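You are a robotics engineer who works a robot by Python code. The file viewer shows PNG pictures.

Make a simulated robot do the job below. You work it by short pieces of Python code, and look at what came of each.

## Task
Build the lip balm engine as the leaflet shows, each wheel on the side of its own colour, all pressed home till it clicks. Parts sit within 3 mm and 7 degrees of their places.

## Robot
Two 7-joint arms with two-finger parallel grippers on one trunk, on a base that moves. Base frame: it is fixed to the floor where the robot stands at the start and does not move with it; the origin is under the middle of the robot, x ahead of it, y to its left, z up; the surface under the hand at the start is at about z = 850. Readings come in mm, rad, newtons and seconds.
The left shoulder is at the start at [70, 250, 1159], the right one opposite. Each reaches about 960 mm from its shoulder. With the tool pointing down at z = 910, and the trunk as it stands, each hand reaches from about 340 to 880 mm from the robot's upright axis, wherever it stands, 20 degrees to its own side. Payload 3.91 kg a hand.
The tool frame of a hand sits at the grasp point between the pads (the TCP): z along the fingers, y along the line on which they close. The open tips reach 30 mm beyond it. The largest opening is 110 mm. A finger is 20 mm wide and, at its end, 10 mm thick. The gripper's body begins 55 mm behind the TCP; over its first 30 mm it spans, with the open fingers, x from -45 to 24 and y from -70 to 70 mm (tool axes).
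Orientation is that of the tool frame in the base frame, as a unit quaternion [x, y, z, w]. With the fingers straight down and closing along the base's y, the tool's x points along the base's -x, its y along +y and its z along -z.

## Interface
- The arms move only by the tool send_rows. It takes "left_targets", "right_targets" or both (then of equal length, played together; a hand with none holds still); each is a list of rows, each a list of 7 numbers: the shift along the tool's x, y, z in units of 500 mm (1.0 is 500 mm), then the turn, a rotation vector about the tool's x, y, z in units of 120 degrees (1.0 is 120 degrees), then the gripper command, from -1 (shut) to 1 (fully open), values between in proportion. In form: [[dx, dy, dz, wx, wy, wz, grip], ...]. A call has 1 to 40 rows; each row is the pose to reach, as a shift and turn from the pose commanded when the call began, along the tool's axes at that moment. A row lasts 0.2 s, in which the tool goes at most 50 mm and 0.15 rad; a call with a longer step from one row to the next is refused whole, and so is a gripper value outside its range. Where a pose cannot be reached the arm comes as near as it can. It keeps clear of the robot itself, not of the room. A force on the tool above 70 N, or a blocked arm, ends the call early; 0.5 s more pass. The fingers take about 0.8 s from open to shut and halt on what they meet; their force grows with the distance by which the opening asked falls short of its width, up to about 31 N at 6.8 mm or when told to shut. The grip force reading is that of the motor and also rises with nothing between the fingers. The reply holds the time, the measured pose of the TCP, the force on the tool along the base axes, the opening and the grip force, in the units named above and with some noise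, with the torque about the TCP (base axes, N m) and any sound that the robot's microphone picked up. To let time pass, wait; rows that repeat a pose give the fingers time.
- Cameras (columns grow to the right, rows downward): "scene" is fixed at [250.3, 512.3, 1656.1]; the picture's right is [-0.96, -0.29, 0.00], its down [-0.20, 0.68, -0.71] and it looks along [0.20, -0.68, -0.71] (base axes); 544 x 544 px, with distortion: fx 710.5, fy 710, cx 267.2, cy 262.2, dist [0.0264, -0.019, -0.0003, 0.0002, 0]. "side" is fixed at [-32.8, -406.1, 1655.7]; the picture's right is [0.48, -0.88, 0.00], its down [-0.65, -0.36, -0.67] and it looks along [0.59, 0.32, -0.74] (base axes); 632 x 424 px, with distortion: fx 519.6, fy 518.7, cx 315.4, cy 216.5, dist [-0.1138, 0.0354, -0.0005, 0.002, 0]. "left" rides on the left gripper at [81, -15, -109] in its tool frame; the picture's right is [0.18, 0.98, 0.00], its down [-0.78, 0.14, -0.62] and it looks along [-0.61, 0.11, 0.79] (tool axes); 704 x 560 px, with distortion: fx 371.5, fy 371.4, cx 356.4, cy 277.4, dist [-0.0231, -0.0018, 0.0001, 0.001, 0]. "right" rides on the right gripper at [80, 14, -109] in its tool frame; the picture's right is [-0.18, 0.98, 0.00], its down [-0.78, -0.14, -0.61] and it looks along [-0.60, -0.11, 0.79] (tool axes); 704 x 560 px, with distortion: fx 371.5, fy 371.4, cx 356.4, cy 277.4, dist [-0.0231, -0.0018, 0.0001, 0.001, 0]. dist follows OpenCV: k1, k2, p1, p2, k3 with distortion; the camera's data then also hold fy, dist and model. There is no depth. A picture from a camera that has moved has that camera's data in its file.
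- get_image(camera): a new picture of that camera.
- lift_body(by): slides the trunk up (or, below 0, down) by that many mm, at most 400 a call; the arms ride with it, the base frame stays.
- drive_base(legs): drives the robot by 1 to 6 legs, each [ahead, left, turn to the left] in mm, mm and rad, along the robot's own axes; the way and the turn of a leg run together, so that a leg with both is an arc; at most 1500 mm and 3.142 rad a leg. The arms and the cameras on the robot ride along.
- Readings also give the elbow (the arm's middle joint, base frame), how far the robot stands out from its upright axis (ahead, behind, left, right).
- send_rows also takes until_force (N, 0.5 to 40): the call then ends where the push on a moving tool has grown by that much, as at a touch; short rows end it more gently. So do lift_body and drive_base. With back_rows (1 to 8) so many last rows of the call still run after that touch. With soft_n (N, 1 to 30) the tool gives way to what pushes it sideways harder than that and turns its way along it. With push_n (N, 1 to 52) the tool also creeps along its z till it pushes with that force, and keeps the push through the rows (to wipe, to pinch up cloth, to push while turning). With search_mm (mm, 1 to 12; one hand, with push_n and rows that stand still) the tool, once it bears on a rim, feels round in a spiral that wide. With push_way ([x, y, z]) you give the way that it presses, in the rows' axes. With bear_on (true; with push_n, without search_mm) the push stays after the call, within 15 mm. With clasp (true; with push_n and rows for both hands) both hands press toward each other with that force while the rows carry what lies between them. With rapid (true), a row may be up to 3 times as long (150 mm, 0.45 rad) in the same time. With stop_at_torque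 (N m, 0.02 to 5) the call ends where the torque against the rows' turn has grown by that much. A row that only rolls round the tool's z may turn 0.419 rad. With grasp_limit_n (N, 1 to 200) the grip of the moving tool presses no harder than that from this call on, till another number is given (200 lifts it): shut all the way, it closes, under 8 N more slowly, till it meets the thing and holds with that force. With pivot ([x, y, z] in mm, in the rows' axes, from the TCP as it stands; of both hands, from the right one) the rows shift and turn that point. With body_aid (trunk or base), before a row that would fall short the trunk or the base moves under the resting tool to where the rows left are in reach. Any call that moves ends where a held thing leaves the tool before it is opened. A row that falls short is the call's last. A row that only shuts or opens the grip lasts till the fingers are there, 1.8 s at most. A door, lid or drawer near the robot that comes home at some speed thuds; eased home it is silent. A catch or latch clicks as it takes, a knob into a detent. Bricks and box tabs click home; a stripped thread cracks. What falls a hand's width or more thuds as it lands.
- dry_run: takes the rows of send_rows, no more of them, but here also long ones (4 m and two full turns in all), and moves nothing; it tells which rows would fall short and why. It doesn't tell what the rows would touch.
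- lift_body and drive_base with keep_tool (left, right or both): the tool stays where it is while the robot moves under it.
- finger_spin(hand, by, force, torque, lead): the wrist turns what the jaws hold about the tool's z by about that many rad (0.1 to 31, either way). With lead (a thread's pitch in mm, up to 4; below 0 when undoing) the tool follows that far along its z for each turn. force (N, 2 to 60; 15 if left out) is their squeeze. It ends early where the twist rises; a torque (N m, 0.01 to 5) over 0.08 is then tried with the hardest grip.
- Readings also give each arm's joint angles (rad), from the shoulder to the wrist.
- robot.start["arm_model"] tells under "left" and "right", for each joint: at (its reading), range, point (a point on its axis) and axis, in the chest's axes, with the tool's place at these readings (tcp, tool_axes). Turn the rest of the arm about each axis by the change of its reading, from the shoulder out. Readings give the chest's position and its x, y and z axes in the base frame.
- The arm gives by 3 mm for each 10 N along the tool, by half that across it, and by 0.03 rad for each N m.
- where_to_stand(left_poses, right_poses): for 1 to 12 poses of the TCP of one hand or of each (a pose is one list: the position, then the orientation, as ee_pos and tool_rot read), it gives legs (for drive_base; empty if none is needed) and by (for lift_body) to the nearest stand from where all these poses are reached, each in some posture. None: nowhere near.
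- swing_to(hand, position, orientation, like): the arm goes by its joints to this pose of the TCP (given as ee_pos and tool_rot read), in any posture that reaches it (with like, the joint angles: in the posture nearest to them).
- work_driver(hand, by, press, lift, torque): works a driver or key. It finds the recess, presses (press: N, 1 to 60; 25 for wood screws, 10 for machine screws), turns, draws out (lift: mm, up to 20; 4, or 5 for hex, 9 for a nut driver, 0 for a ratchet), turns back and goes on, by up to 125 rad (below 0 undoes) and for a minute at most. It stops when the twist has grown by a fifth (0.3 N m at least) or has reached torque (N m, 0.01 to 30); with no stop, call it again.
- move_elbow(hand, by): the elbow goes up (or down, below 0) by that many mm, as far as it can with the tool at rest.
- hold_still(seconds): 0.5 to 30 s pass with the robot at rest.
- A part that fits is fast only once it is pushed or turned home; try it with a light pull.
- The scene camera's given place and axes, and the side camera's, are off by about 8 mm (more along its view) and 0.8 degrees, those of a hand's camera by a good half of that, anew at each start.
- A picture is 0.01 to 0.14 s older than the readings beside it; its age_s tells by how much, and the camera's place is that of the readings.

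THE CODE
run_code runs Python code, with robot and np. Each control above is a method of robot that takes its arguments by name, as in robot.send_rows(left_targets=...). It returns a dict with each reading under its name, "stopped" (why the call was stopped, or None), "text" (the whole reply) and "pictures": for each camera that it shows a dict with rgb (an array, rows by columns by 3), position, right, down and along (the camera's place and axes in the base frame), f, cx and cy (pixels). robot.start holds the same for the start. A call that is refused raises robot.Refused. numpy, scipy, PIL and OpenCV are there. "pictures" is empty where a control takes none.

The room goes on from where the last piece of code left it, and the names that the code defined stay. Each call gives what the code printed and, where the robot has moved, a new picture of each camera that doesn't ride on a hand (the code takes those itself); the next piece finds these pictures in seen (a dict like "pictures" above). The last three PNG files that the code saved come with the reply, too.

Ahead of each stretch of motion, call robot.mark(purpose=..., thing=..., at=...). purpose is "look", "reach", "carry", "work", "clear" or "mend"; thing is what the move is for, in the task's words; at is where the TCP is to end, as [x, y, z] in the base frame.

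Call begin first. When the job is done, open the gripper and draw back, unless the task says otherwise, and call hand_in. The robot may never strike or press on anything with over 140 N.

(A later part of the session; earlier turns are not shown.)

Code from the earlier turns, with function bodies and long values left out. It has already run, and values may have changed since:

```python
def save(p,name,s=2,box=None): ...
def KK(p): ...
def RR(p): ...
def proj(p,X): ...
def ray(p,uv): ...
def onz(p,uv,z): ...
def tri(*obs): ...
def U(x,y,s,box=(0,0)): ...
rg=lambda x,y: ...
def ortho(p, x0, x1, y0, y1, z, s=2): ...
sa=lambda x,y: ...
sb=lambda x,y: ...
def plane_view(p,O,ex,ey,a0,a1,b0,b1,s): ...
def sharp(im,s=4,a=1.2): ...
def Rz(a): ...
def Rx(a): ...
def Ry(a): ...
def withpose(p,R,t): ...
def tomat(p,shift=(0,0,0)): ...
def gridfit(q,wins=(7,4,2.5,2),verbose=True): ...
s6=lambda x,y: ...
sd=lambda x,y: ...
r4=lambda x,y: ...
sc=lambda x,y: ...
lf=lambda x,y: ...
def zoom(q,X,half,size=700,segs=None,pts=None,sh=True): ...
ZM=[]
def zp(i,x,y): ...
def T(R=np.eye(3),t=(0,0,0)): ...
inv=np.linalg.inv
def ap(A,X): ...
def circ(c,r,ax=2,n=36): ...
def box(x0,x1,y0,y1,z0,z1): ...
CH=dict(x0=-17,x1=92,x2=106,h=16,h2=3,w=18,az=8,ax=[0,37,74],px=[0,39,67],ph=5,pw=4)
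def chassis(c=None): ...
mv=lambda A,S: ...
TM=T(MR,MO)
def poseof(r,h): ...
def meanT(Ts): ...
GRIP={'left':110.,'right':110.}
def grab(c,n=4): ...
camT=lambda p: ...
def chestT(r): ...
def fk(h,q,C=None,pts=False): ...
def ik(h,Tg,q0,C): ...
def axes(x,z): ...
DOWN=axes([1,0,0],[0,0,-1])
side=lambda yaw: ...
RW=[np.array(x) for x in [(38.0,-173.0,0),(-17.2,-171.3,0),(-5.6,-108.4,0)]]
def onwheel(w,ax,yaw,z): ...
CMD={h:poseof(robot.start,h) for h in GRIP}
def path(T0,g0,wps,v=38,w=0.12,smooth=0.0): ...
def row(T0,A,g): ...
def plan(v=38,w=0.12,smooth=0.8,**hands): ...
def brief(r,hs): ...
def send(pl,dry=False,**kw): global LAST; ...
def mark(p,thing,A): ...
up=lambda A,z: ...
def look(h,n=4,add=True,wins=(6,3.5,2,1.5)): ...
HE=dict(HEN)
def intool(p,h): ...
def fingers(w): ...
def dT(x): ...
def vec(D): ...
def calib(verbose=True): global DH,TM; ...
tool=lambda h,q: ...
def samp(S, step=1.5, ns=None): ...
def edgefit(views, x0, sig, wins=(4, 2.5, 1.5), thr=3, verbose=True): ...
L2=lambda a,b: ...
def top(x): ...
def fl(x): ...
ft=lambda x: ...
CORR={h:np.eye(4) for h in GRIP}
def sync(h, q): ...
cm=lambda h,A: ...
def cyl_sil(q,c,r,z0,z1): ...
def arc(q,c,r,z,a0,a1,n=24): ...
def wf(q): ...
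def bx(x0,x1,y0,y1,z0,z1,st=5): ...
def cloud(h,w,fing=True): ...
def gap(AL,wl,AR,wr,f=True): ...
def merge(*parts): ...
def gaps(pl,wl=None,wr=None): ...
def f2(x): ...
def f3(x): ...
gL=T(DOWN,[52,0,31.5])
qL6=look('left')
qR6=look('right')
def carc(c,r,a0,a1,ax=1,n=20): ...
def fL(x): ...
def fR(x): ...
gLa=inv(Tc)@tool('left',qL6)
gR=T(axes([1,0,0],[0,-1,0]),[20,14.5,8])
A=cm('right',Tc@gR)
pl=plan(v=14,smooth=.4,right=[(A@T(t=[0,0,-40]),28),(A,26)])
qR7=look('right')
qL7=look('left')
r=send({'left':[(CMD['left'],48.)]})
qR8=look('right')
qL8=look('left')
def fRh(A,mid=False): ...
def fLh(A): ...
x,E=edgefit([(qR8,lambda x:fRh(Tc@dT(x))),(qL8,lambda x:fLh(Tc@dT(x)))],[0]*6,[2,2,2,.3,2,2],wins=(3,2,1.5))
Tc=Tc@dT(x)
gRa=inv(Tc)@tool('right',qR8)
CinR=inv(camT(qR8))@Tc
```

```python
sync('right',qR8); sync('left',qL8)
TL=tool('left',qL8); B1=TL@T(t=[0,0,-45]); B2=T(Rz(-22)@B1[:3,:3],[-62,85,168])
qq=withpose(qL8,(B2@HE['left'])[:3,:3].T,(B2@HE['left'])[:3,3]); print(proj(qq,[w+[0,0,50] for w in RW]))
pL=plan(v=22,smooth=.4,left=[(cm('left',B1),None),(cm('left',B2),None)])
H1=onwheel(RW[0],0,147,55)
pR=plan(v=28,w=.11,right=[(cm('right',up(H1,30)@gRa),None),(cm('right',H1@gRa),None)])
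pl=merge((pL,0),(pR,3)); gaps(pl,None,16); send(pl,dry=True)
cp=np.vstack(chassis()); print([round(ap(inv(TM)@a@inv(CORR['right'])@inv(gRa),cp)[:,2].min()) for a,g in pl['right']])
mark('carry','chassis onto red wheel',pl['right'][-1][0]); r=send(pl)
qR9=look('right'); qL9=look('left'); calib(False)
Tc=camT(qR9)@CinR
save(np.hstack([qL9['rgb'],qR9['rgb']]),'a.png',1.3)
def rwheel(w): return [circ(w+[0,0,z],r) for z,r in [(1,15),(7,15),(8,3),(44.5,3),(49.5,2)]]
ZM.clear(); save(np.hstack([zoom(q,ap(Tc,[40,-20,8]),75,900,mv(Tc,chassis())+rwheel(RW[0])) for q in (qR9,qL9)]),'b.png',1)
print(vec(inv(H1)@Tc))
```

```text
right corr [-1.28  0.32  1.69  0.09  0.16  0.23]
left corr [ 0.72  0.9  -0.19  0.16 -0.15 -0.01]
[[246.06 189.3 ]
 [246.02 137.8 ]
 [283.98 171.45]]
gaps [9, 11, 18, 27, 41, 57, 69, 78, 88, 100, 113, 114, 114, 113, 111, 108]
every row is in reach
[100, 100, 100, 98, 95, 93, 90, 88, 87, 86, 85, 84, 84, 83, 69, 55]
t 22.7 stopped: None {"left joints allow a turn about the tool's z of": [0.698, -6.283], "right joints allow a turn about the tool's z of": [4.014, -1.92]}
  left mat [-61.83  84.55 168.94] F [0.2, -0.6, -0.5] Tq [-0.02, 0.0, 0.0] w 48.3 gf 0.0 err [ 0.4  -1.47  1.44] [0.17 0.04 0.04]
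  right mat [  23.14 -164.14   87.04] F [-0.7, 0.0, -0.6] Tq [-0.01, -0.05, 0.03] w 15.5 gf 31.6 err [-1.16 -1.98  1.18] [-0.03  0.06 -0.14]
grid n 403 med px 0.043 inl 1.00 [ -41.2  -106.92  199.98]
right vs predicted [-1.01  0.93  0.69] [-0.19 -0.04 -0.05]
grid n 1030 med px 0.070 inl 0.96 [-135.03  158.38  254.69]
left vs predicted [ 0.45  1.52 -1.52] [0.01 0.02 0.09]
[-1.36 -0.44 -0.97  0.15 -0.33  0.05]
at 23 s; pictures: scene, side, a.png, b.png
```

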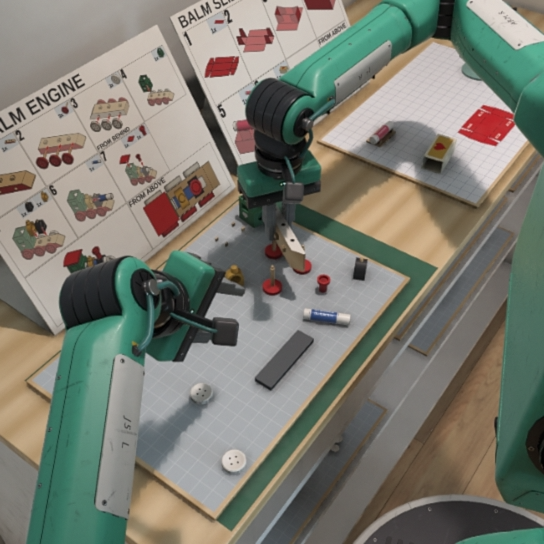

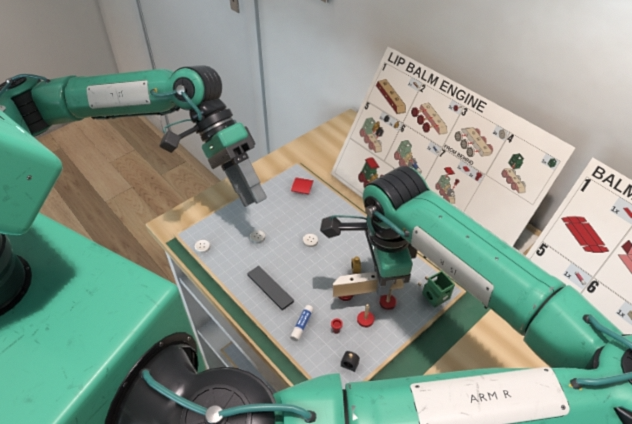

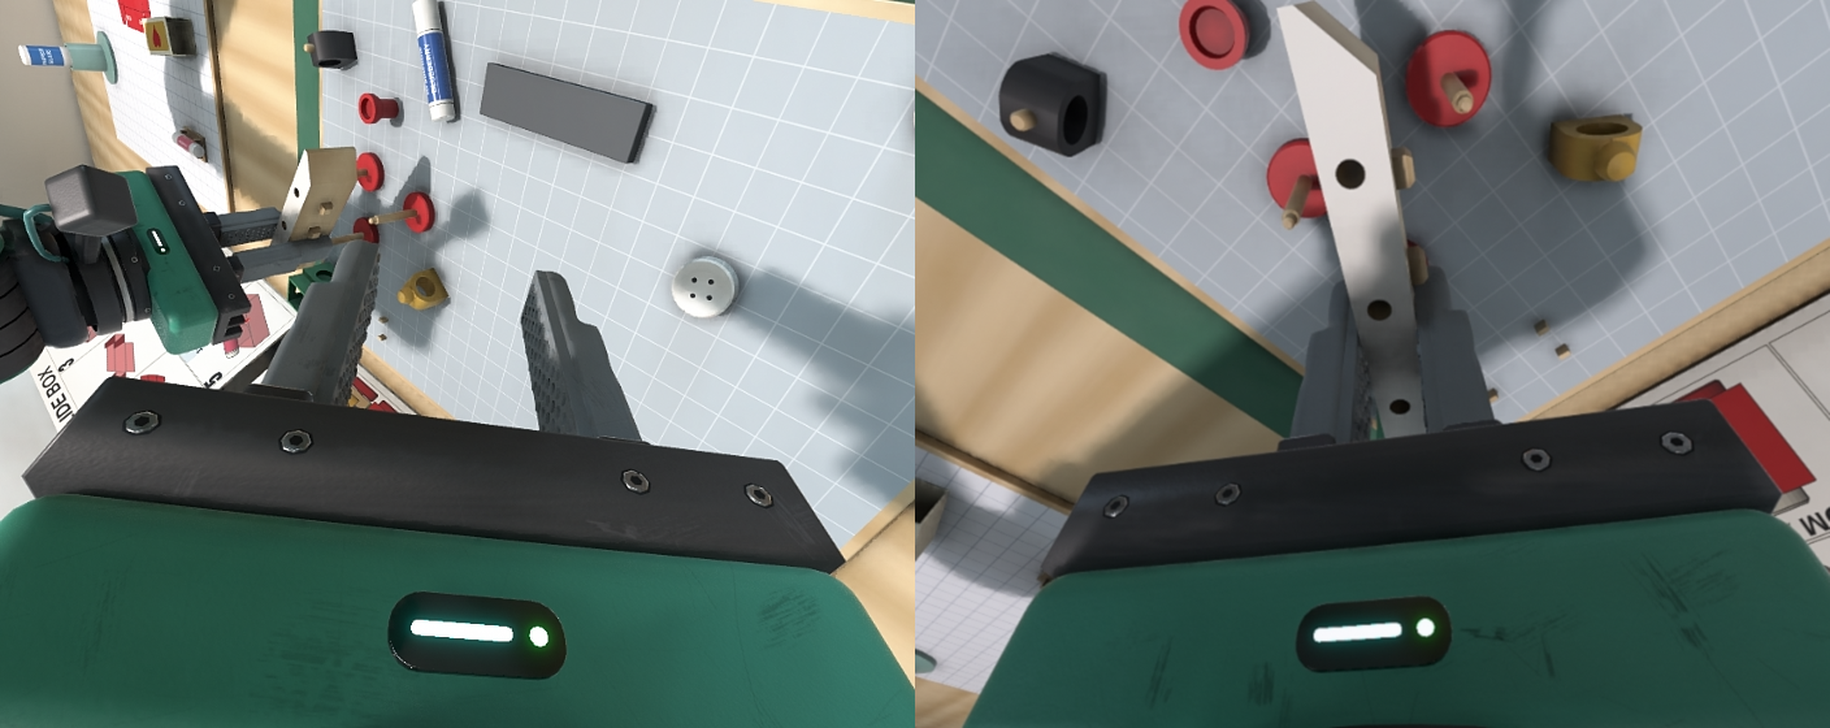

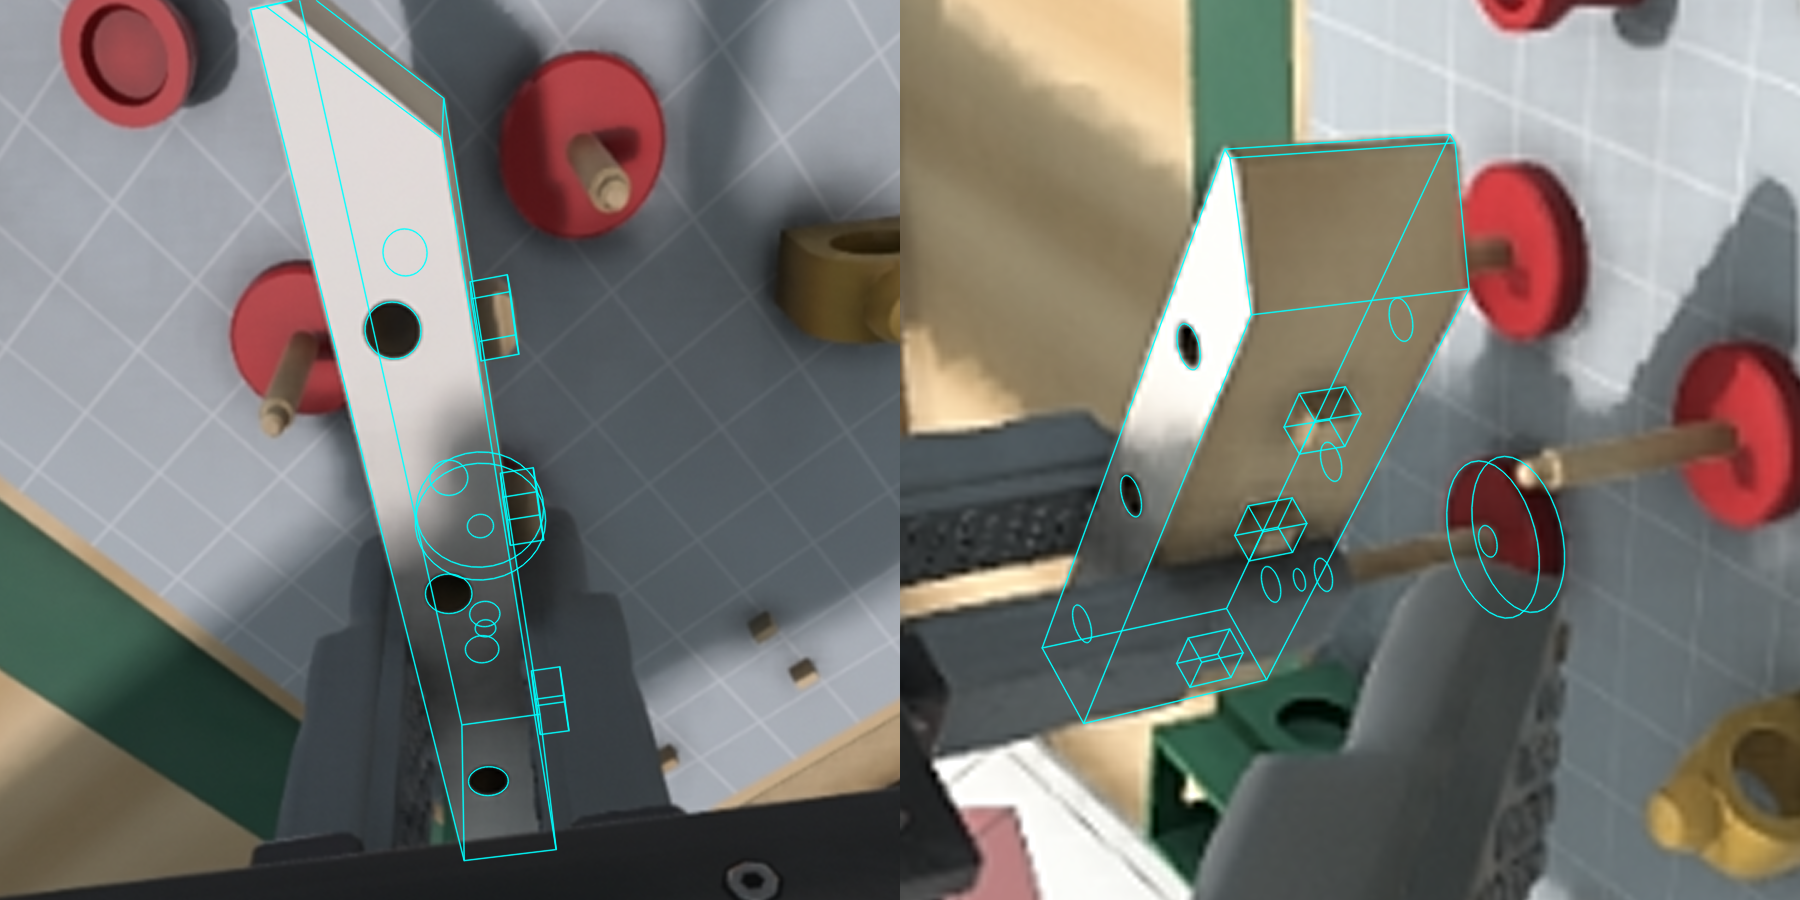

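```python
def fL2(A):
    w=18.2; return mv(A,[L2([35,-w,16],[88,-w,16]),L2([35,w,16],[88,w,16]),L2([35,w,0],[100,w,0]),L2([104,-17,0],[104,17,0]),L2([91,-w,15],[103,-w,3]),carc([72,w,7],3.2,0,380),carc([36,w,7],3.2,0,380)])
x,E=edgefit([(qR9,lambda x:fRh(Tc@dT(x),True)),(qL9,lambda x:fL2(Tc@dT(x))),(qL8,lambda x:fLh(camT(qR8)@CinR@dT(x)))],[0]*6,[2,2,2,.3,2,2],wins=(2,1.5))
CinR=CinR@dT(x); gRa=inv(HE['right']@CinR); print(vec(inv(gR)@gRa))
def holeerr(q,i,ax): 
    A=camT(q)@CinR; e=ap(A,[ax,-18,7])-RW[i]; print('hole-axle',e,'tilt deg',np.degrees(A[:2,1])); return e
holeerr(qR9,0,0); sync('right',qR9)
mark('work','red wheel',cm('right',onwheel(RW[0],0,147,8)@gRa))
r=send(plan(v=4,right=[(cm('right',onwheel(RW[0],0,147,51.5)@gRa),None)]))
q=look('right'); holeerr(q,0,0); sync('right',q)
```

```text
fit [ 0.01 -0.08 -0.04  0.04  0.04  0.03] sd [0.03 0.08 0.05 0.11 0.03 0.07] n [139, 182, 82] med 0.19
[-0.91  0.06  0.22 -0.41 -0.08 -0.34]
hole-axle [ 0.55 -1.64 54.47] tilt deg [0.17 0.11]
right corr [ 0.36  1.31  1.13 -0.04  0.09 -0.09]
t 23.4 stopped: None {"right joints allow a turn about the tool's z of": [4.014, -1.92]}
  right mat [  20.   -163.42   82.73] F [-0.5, 0.0, -0.9] Tq [0.01, 0.0, 0.02] w 15.5 gf 31.0 err [-3.8  -2.03  0.07] [-0.03  0.1  -0.42]
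grid n 415 med px 0.046 inl 0.99 [ -42.66 -105.89  197.15]
right vs predicted [0.48 1.5  0.97] [-0.13 -0.03  0.04]
hole-axle [-0.77 -0.34 51.58] tilt deg [0.15 0.04]
right corr [-0.04  1.88  1.25 -0.15 -0.01 -0.31]
at 23 s; pictures: scene, side
```

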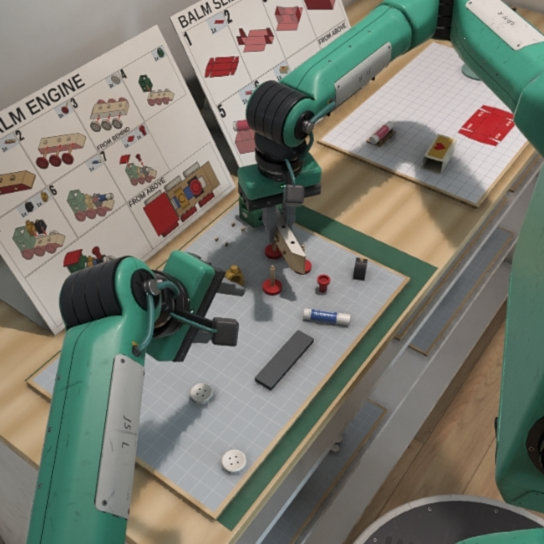

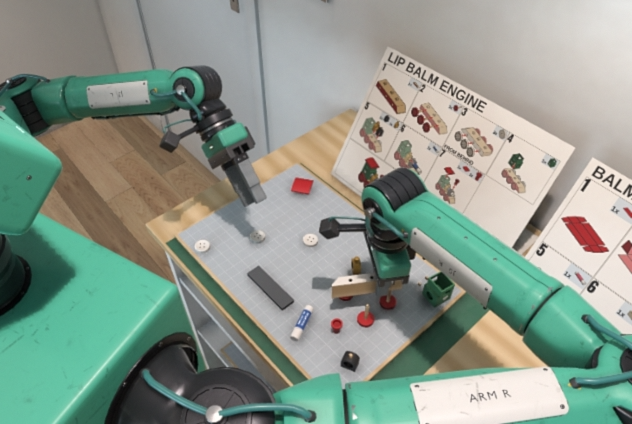

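```python
r=send(plan(v=3,right=[(cm('right',onwheel(RW[0],0,147,46)@gRa),None)]),until_force=3)
q=look('right'); e=holeerr(q,0,0)
```

```text
t 24.7 stopped: None {"right joints allow a turn about the tool's z of": [4.014, -1.92]}
  right mat [  22.68 -161.1    79.13] F [0.0, -0.4, -0.1] Tq [0.01, 0.01, 0.02] w 15.5 gf 30.8 err [-1.19 -0.77  2.08] [ 0.14  0.04 -0.13]
grid n 402 med px 0.042 inl 0.99 [ -42.79 -106.49  191.53]
right vs predicted [-1.12  1.58 -0.33] [-0.11  0.08  0.  ]
hole-axle [ 0.55  0.57 46.08] tilt deg [-0.2  -0.29]
at 25 s; pictures: scene, side
```

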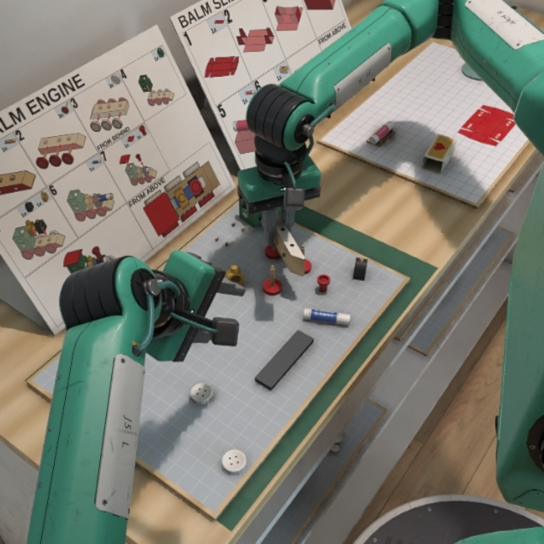

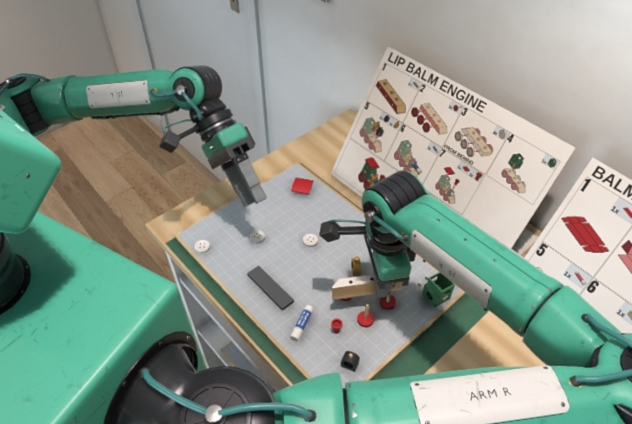

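```python
def sync(h,q,k=1.):
    N=inv(TM@tool(h,q))@CMD[h]; CORR[h]=CORR[h]@dT(k*vec(inv(CORR[h])@N)); print(h,'corr',vec(CORR[h]))
sync('right',q,.5)
r=send({'right':[(cm('right',onwheel(RW[0],0,147,z)@gRa),0.) for z in [44.5,43,41,37,32,27,22,17,14,12,10.5,9,8,7]]},until_force=4)
q=look('right'); e=holeerr(q,0,0); ql=look('left'); Tc=camT(q)@CinR
ZM.clear(); save(np.hstack([zoom(k,ap(Tc,[40,-10,8]),75,900,mv(Tc,chassis())+rwheel(RW[0])) for k in (q,ql)]),'b.png',1)
```

```text
right corr [ 0.03  1.63  1.29  0.03 -0.01 -0.18]
t 25.9 stopped: stopped in row 4 (right hand): the force on the tool changed by as much as was asked; the commanded pose now lies on the row's line, as far along as the tool got {"right joints allow a turn about the tool's z of": [4.014, -1.92], 'stopped in row 4 (right hand)': "the force on the tool changed by as much as was asked; the commanded pose now lies on the row's line, as far along as the tool got"}
  right mat [  22.22 -161.9    77.03] F [0.4, 0.6, 0.4] Tq [-0.03, -0.02, 0.03] w 15.5 gf 31.0 err [-1.65 -1.27 39.02] [ 0.25 -0.36  0.01]
grid n 402 med px 0.040 inl 0.99 [ -42.63 -107.21  189.95]
right vs predicted [-0.6  -0.72 -0.69] [ 0.03 -0.02 -0.06]
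hole-axle [ 1.1  -0.27 44.77] tilt deg [-0.37 -0.25]
grid n 1008 med px 0.070 inl 0.98 [-134.91  158.15  254.59]
left vs predicted [ 0.48  1.18 -1.54] [-0.    0.03  0.09]
at 26 s; pictures: scene, side, b.png
```

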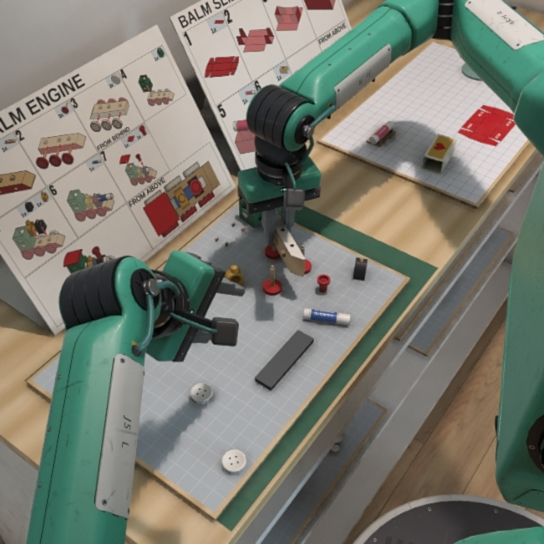

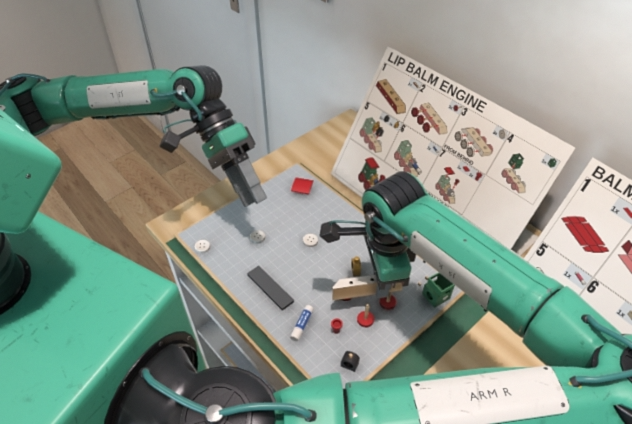

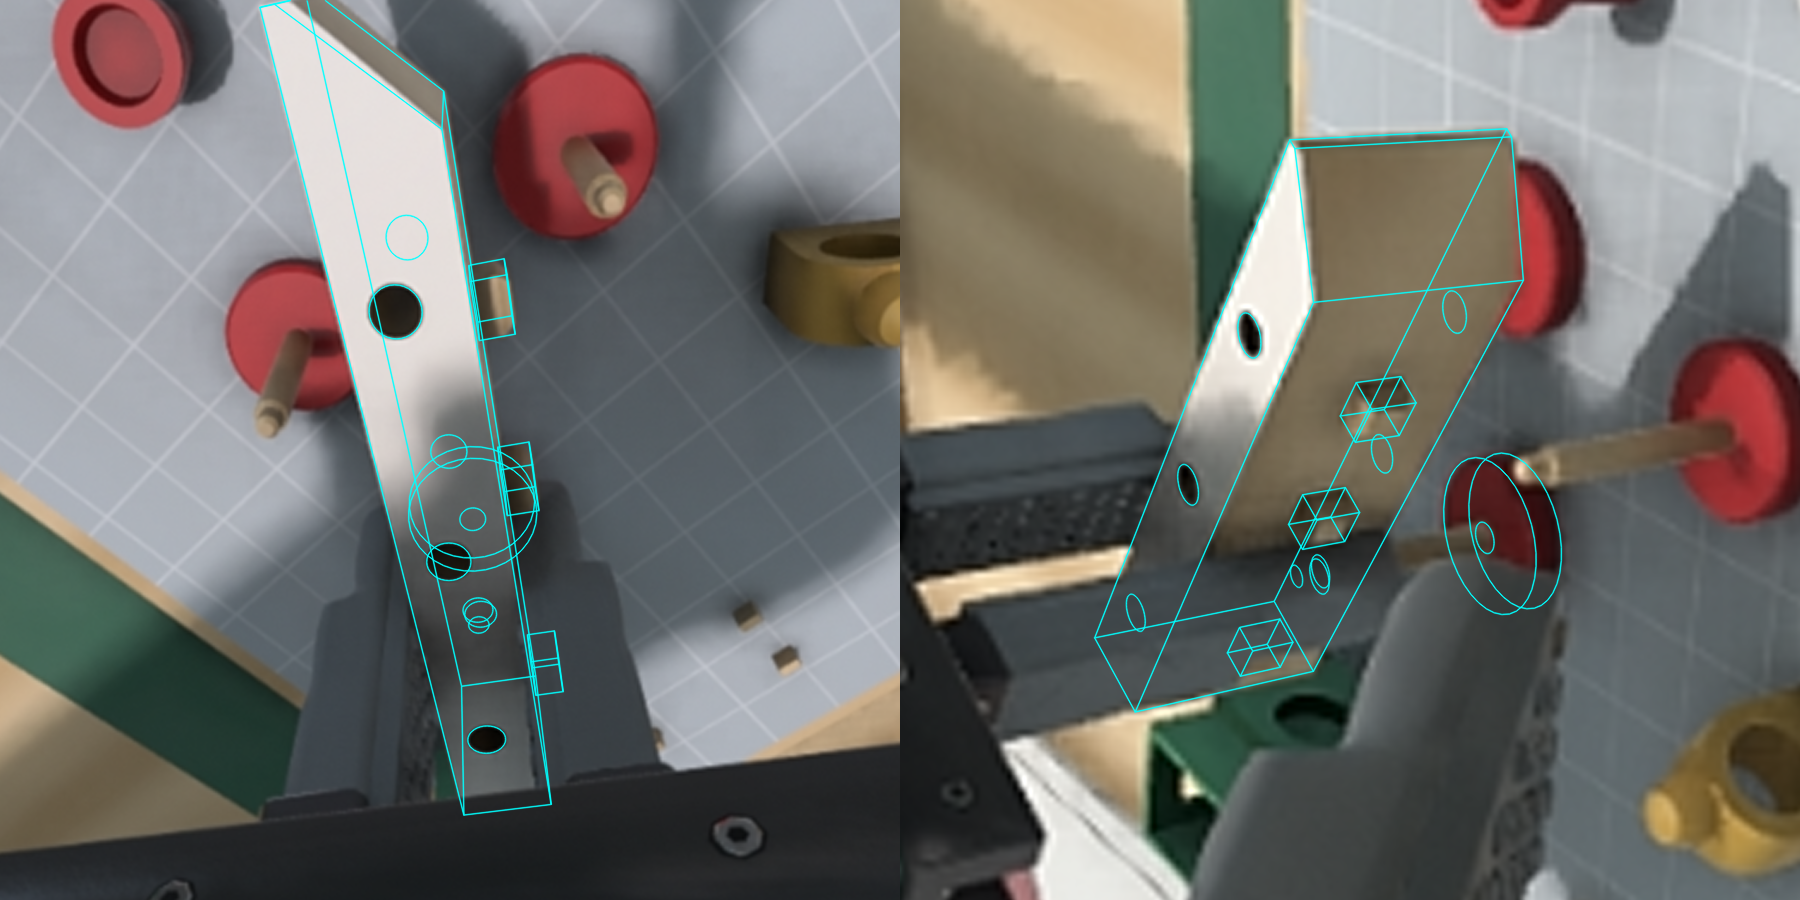

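```python
def rel(h,ds,g=None): return {h:[(T(t=TM[:3,:3]@np.array(d,float))@CMD[h],GRIP[h] if g is None else g) for d in ds]}
r=send(rel('right',[[-e[0],-e[1],z-e[2]] for z in [45,44.7,44,43,41,37,32,27,22,17,14,12,10.5,9,8,7]]),until_force=4)
q=look('right'); e=holeerr(q,0,0); ql=look('left'); Tc=camT(q)@CinR
ZM.clear(); save(np.hstack([zoom(k,ap(Tc,[40,-10,8]),75,800,mv(Tc,chassis())+rwheel(RW[0])) for k in (q,ql)]),'b.png',1)
```

```text
t 29.4 stopped: None {"right joints allow a turn about the tool's z of": [4.014, -1.92]}
  right mat [  21.13 -160.9    39.53] F [1.0, 0.0, 1.9] Tq [-0.02, -0.04, 0.0] w 15.5 gf 31.2 err [0.25 0.68 0.27] [-0.21  0.36  0.  ]
grid n 324 med px 0.046 inl 1.00 [ -43.39 -106.19  153.14]
right vs predicted [ 1.3   0.81 -0.32] [-0.04 -0.01 -0.09]
hole-axle [-0.64  0.21  7.66] tilt deg [ 0.03 -0.03]
grid n 1011 med px 0.066 inl 0.96 [-135.24  158.63  254.74]
left vs predicted [ 0.48  1.35 -1.5 ] [0.01 0.01 0.08]
at 29 s; pictures: scene, side, b.png
```

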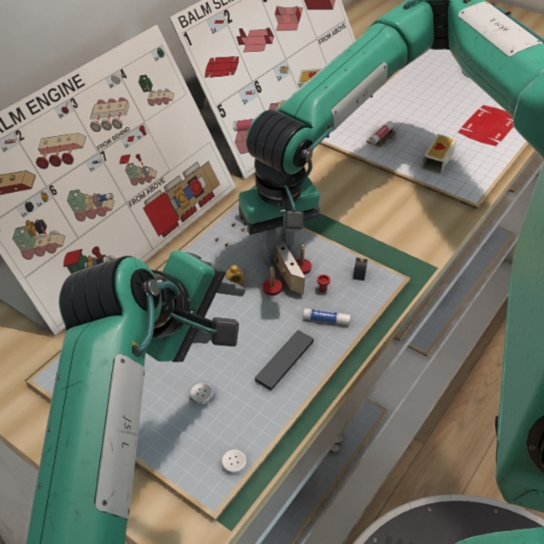

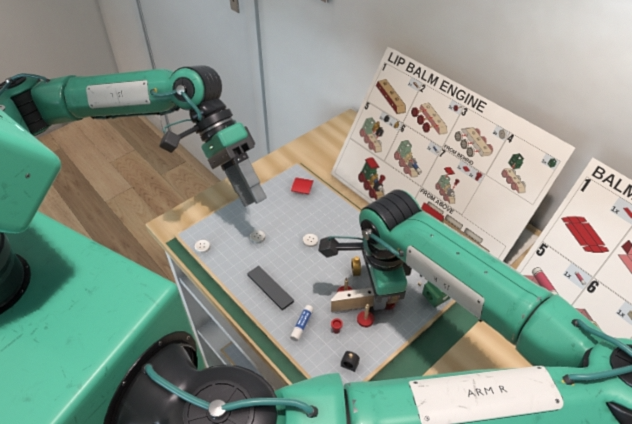

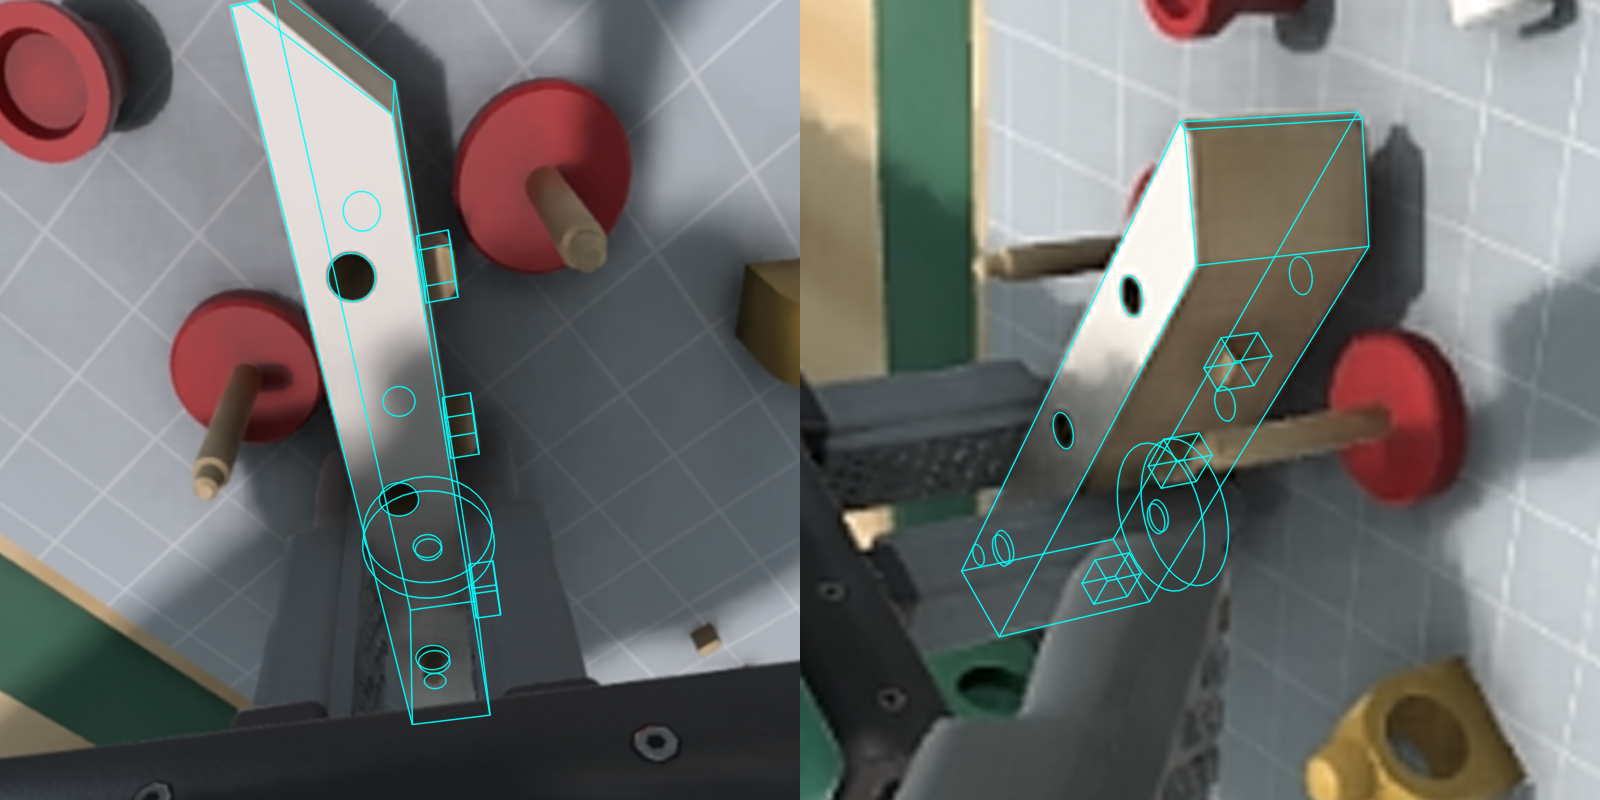

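```python
print(r['text'][-300:])
r=send(rel('right',[[0,0,0]]*4),push_n=12); print(r['text'])
q=look('right'); e=holeerr(q,0,0)
x,E=edgefit([(q,lambda x:fRh(camT(q)@CinR@dT(x),True))],[0]*6,[2,2,.1,.05,.05,2],wins=(3,1.5))
```

```text
t joints allow a turn about the tool's z of: [4.014, -1.92]
trunk travel left (down, up): [-594.0, 346.0]
robot x, y, heading: [-1.3, 1.8, 0.002]
stands out: [582.0, 290.0, 548.0, 655.0]
chest position: [4.1, -1.1, 1159.0]
chest axes: [[1.0, 0.0, -0.0035], [0.0, 1.0, 0.0004], [0.0035, -0.0004, 1.0]]
t 30.4 stopped: None {'left_mean force': [0.06, 0.18, 0.3], 'right_mean force': [0.13, -0.34, 9.25], "right joints allow a turn about the tool's z of": [4.014, -1.92]}
  right mat [  20.9  -160.56   39.13] F [-0.7, -1.7, 12.4] Tq [-0.2, -0.07, 0.0] w 15.5 gf 31.5 err [ 0.15  1.08 -0.13] [-0.52  0.25 -0.  ]
t: 30.4
left_ee_pos: [469.8, 4.8, 1026.5]
left_tool_rot: [0.175, 0.907, -0.376, -0.076]
left_ft_force: [0.4, 0.0, -0.3]
left_mean force: [0.06, 0.18, 0.3]
left_wrist_torque: [-0.03, -0.01, -0.05]
left_width: 48.3
left_grasp_force: 0.0
left_joint angles: [1.339, 0.635, -1.281, 1.958, -1.189, 1.164, -2.292]
left_elbow: [396.4, 471.9, 1087.9]
right_ee_pos: [466.9, -254.4, 896.9]
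right_tool_rot: [0.437, 0.899, 0.001, 0.004]
right_ft_force: [-0.7, -1.7, 12.4]
right_mean force: [0.13, -0.34, 9.25]
right_wrist_torque: [-0.2, -0.07, 0.0]
right_width: 15.5
right_grasp_force: 31.5
right_joint angles: [1.539, 1.019, -1.745, 2.162, -1.709, 1.412, -1.08]
right_elbow: [295.7, -583.6, 1151.0]
right joints allow a turn about the tool's z of: [4.014, -1.92]
trunk travel left (down, up): [-594.0, 346.0]
robot x, y, heading: [-1.3, 1.8, 0.002]
stands out: [581.0, 290.0, 548.0, 654.0]
chest position: [2.6, 1.1, 1159.0]
chest axes: [[1.0, -0.0001, -0.0028], [0.0001, 1.0, 0.0002], [0.0028, -0.0002, 1.0]]
grid n 318 med px 0.043 inl 1.00 [ -44.32 -105.37  152.1 ]
right vs predicted [-0.08  0.8  -0.13] [0.03 0.11 0.06]
hole-axle [-0.77  0.3   7.41] tilt deg [-0.3   0.24]
fit [ 0.49  0.18  0.03  0.   -0.    0.52] sd [0.1  0.11 0.03 0.03 0.02 0.13] n [138] med 0.11
at 30 s; pictures: scene, side
```

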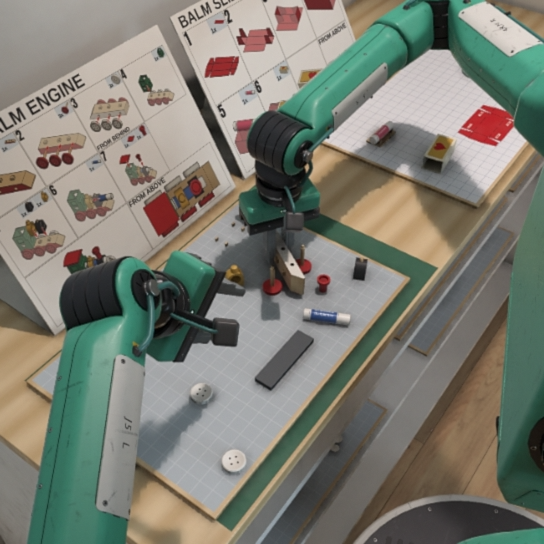

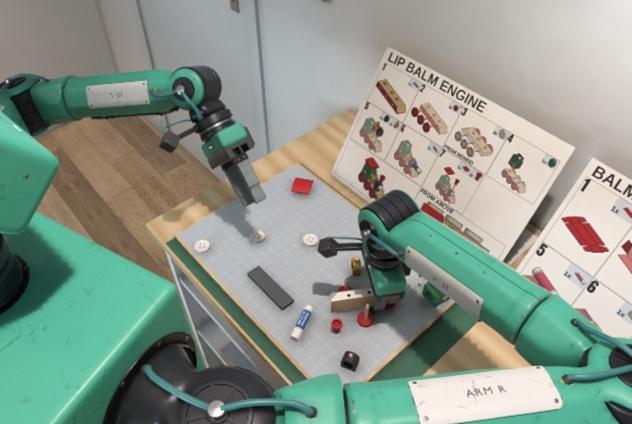

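```python
r=send(rel('right',[[0,0,3],[0,0,7]]))
q=look('right'); ql=look('left'); S2=look('side')
x,E=edgefit([(q,lambda x:fRh(camT(q)@CinR@dT(x),True)),(ql,lambda x:fL2(camT(q)@CinR@dT(x)))],[0]*6,[2,2,.3,.1,.1,2],wins=(3,1.5))
CinR=CinR@dT(x); gRa=inv(HE['right']@CinR); Tc=camT(q)@CinR; e=holeerr(q,0,0)
ZM.clear(); save(np.hstack([zoom(k,ap(Tc,[5,-5,8]),35,600,mv(Tc,chassis())+rwheel(RW[0])) for k in (q,ql,S2)]).astype(float)**.7*255**.3,'b.png',1)
save(np.hstack([zoom(k,ap(Tc,[5,-5,8]),35,600) for k in (q,ql,S2)]).astype(float)**.7*255**.3,'a.png',1)
```

```text
t 31.3 stopped: None {"right joints allow a turn about the tool's z of": [4.014, -1.92]}
  right mat [  20.29 -160.03   41.33] F [0.5, 0.2, 0.3] Tq [0.0, -0.03, 0.0] w 15.5 gf 30.8 err [-0.4  0.7 -4.8] [0.2  0.16 0.  ]
grid n 325 med px 0.045 inl 0.99 [ -43.72 -105.88  154.01]
right vs predicted [-0.45  0.96 -0.06] [-0.05 -0.13 -0.01]
grid n 994 med px 0.069 inl 0.96 [-135.16  158.43  254.83]
left vs predicted [ 0.48  1.33 -1.5 ] [0.01 0.01 0.08]
fit [0.16 0.03 0.   0.04 0.06 0.13] sd [0.05 0.09 0.04 0.06 0.03 0.08] n [138, 179] med 0.11
hole-axle [-1.31  0.56  8.49] tilt deg [ 0.23 -0.04]
at 31 s; pictures: scene, side, b.png, a.png
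```

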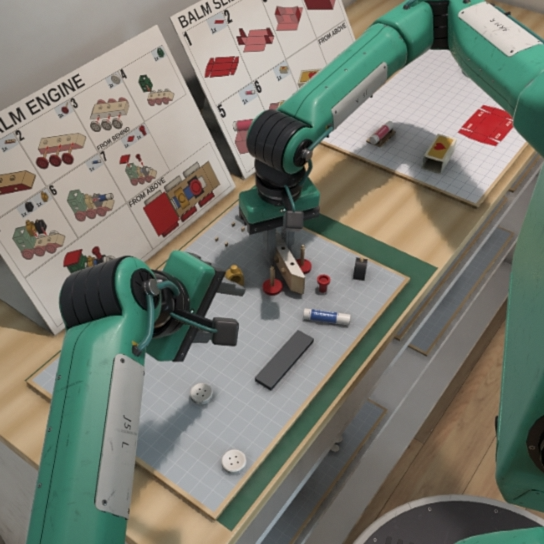

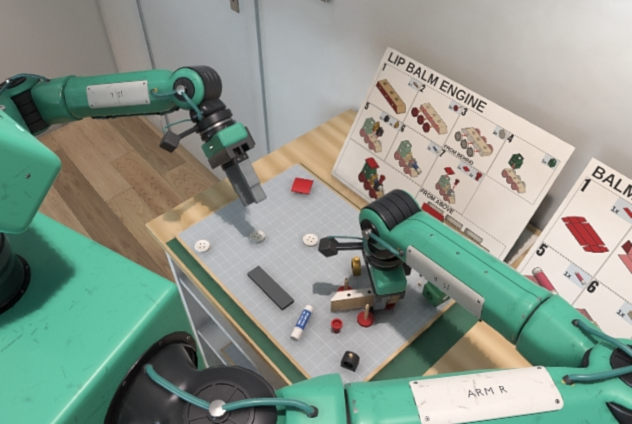

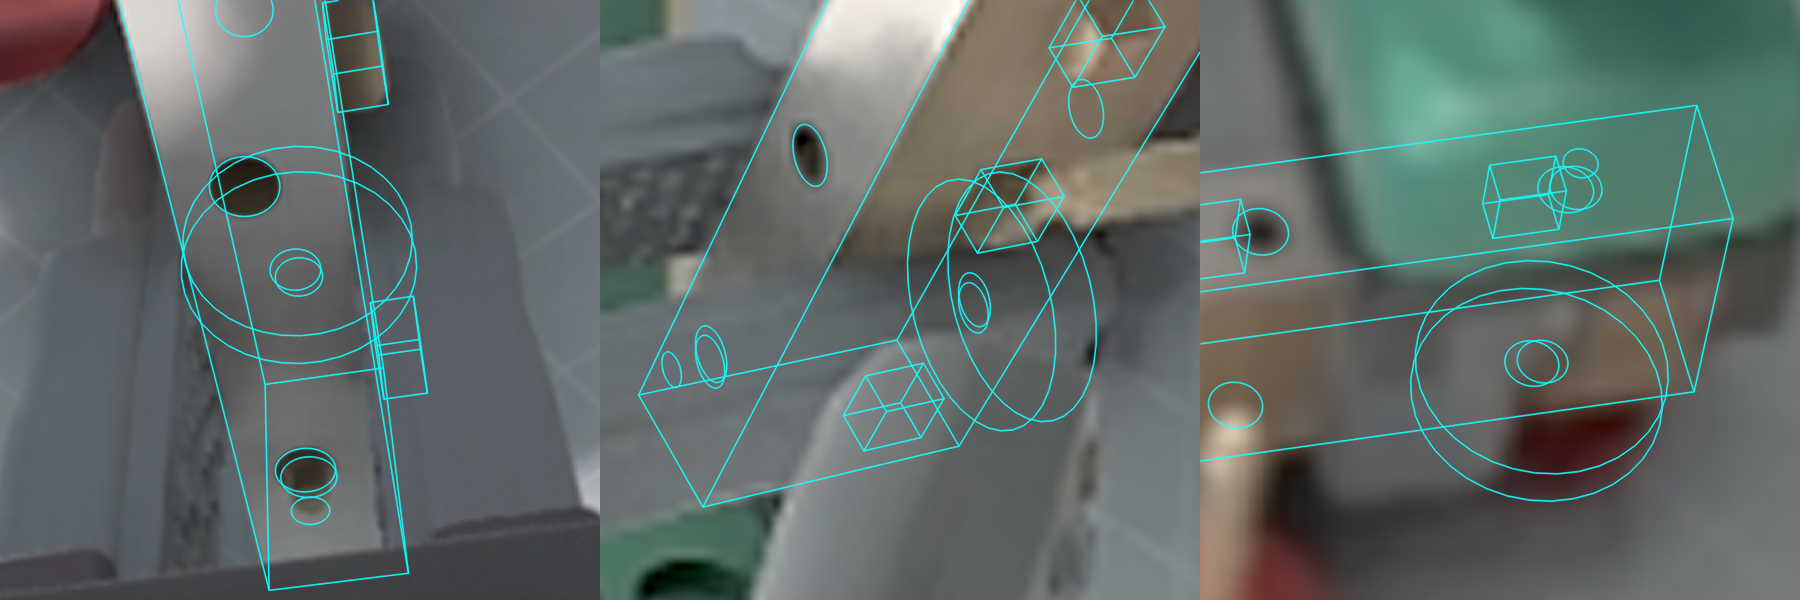

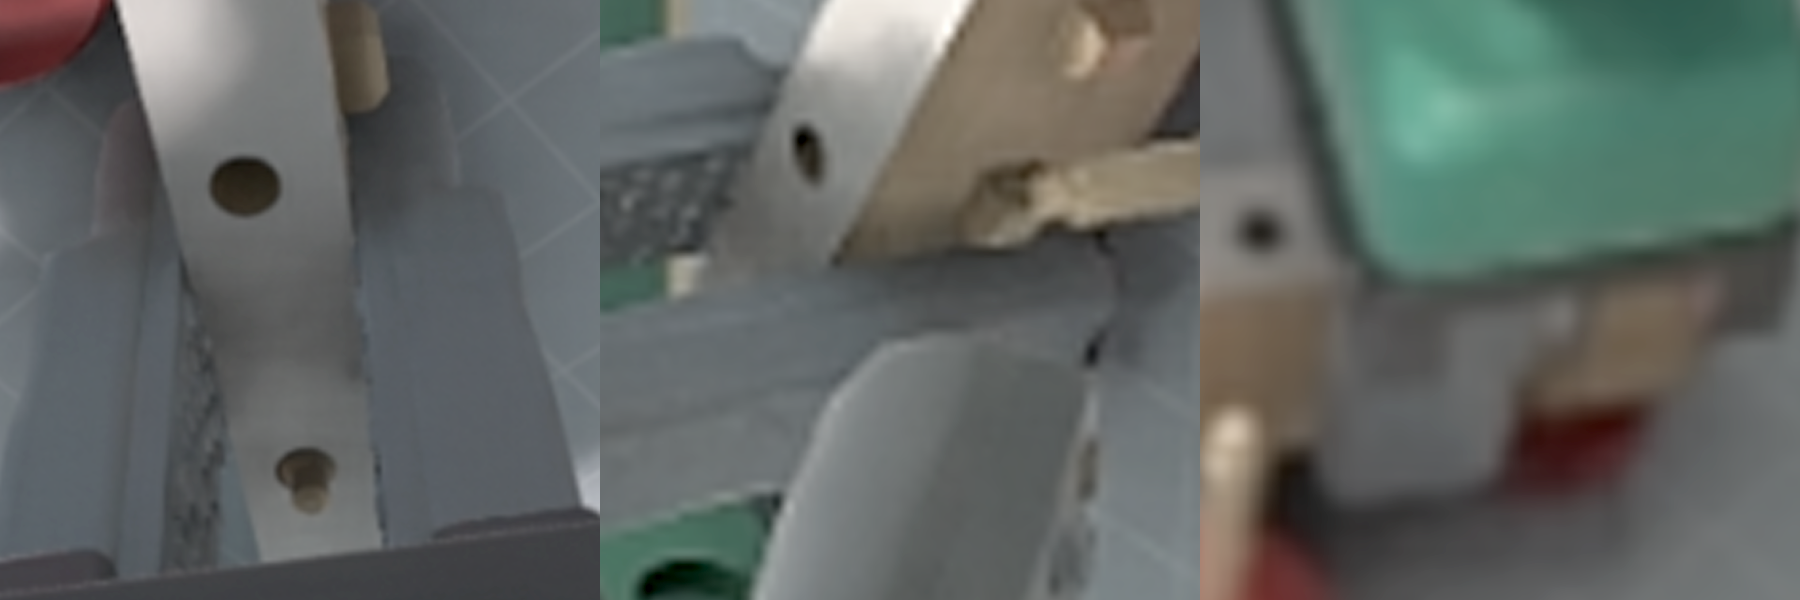

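```python
r=send(rel('right',[[0,0,3],[0,0,7]]))
q=look('right'); ql=look('left'); S2=look('side'); Tc=camT(q)@CinR; e=holeerr(q,0,0)
gam=lambda im:im.astype(float)**.7*255**.3
ZM.clear(); save(gam(np.hstack([zoom(k,ap(Tc,[5,-5,8]),35,600) for k in (q,ql,S2)])),'a.png',1)
```

```text
t 32.1 stopped: None {"right joints allow a turn about the tool's z of": [4.014, -1.92]}
  right mat [  21.74 -161.11   47.03] F [-0.7, -0.6, -0.2] Tq [0.02, -0.01, 0.05] w 15.5 gf 30.9 err [ 0.6 -0.8 -6.1] [0.36 0.21 0.  ]
grid n 348 med px 0.045 inl 0.99 [ -43.24 -106.01  161.56]
right vs predicted [-0.46  0.96  0.49] [ 0.04 -0.03 -0.02]
grid n 1000 med px 0.069 inl 0.96 [-135.09  158.48  254.75]
left vs predicted [ 0.37  1.32 -1.48] [0.   0.01 0.08]
hole-axle [-0.93  0.32 16.04] tilt deg [ 0.26 -0.01]
at 32 s; pictures: scene, side, a.png
```

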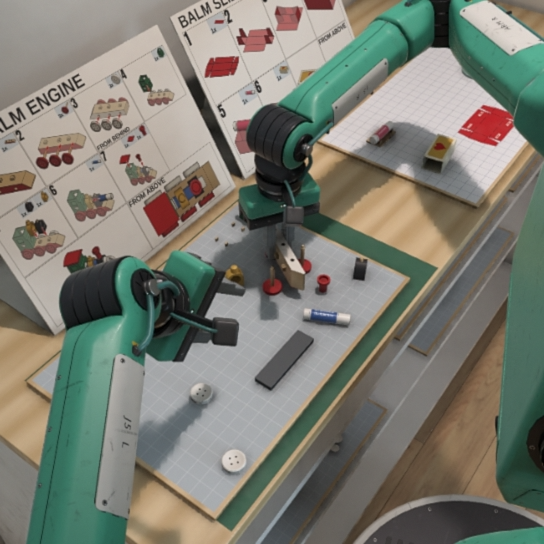

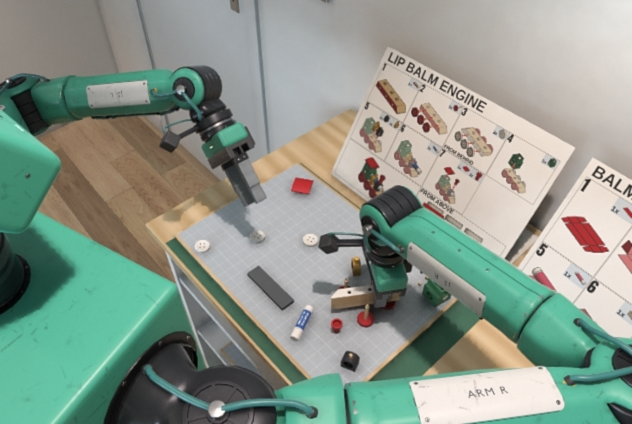

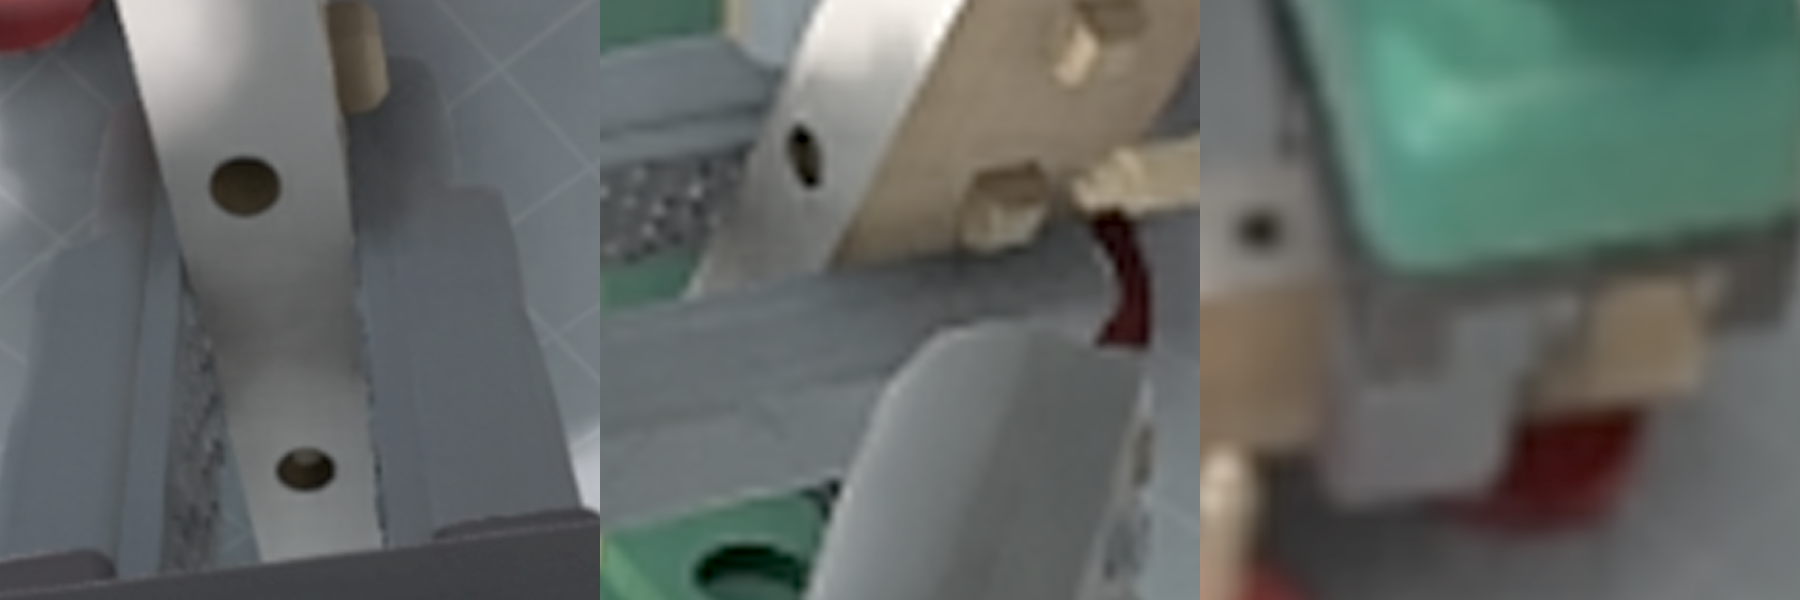

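```python
sync('right',q)
a=ap(Tc,[0,-18,7]); a[2]=0; u=(a-RW[2])/np.linalg.norm(a-RW[2]); print(a,np.linalg.norm(a-RW[2]),np.degrees(np.arctan2(-u[1],-u[0])))
A1=RW[2]+71.7*u
mark('carry','red wheel',cm('right',onwheel(A1,0,147,16)@gRa))
r=send(plan(v=3,right=[(cm('right',onwheel(A1,0,147,16)@gRa),None)]))
q=look('right'); Tc=camT(q)@CinR; a=ap(Tc,[0,-18,7]); print(a,np.linalg.norm((a-RW[2])[:2]))
def down(yaw,p): return T(Rz(yaw)@DOWN,p)
for yaw,p in [(147,[75,-270]),(170,[70,-280]),(180,[60,-300]),(160,[90,-290])]:
    PK=onwheel(np.r_[p,0],0,yaw,85)@gRa
    print(yaw,p,[int(gap(down(ly,np.r_[w,z]),20,PK,16)) for ly in (150,180) for w in (RW[1][:2],[14,-138]) for z in (55,110)])
```

```text
right corr [ 1.17  0.25 -4.8   0.02 -0.37  0.06]
[  37.01 -172.52    0.  ] 76.92400402698739 123.54513050031863
t 33.1 stopped: None {"right joints allow a turn about the tool's z of": [4.014, -1.92]}
  right mat [  19.44 -157.89   47.83] F [0.3, -0.1, 0.4] Tq [-0.03, 0.0, 0.01] w 15.5 gf 30.7 err [ 0.84 -2.18 -5.19] [ 0.15  0.09 -0.05]
grid n 348 med px 0.046 inl 0.99 [ -46.38 -101.06  161.24]
right vs predicted [ 0.25 -0.2  -0.03] [-0.04  0.03 -0.01]
[  34.35 -168.18   16.26] 71.83876342259177
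147 [75, -270] [0, 0, 1, 2, 0, 0, 1, 2]
170 [70, -280] [1, 1, 13, 12, 2, 2, 16, 11]
180 [60, -300] [17, 11, 26, 23, 13, 4, 39, 37]
160 [90, -290] [1, 0, 24, 8, 0, 0, 23, 10]
at 33 s; pictures: scene, side
```

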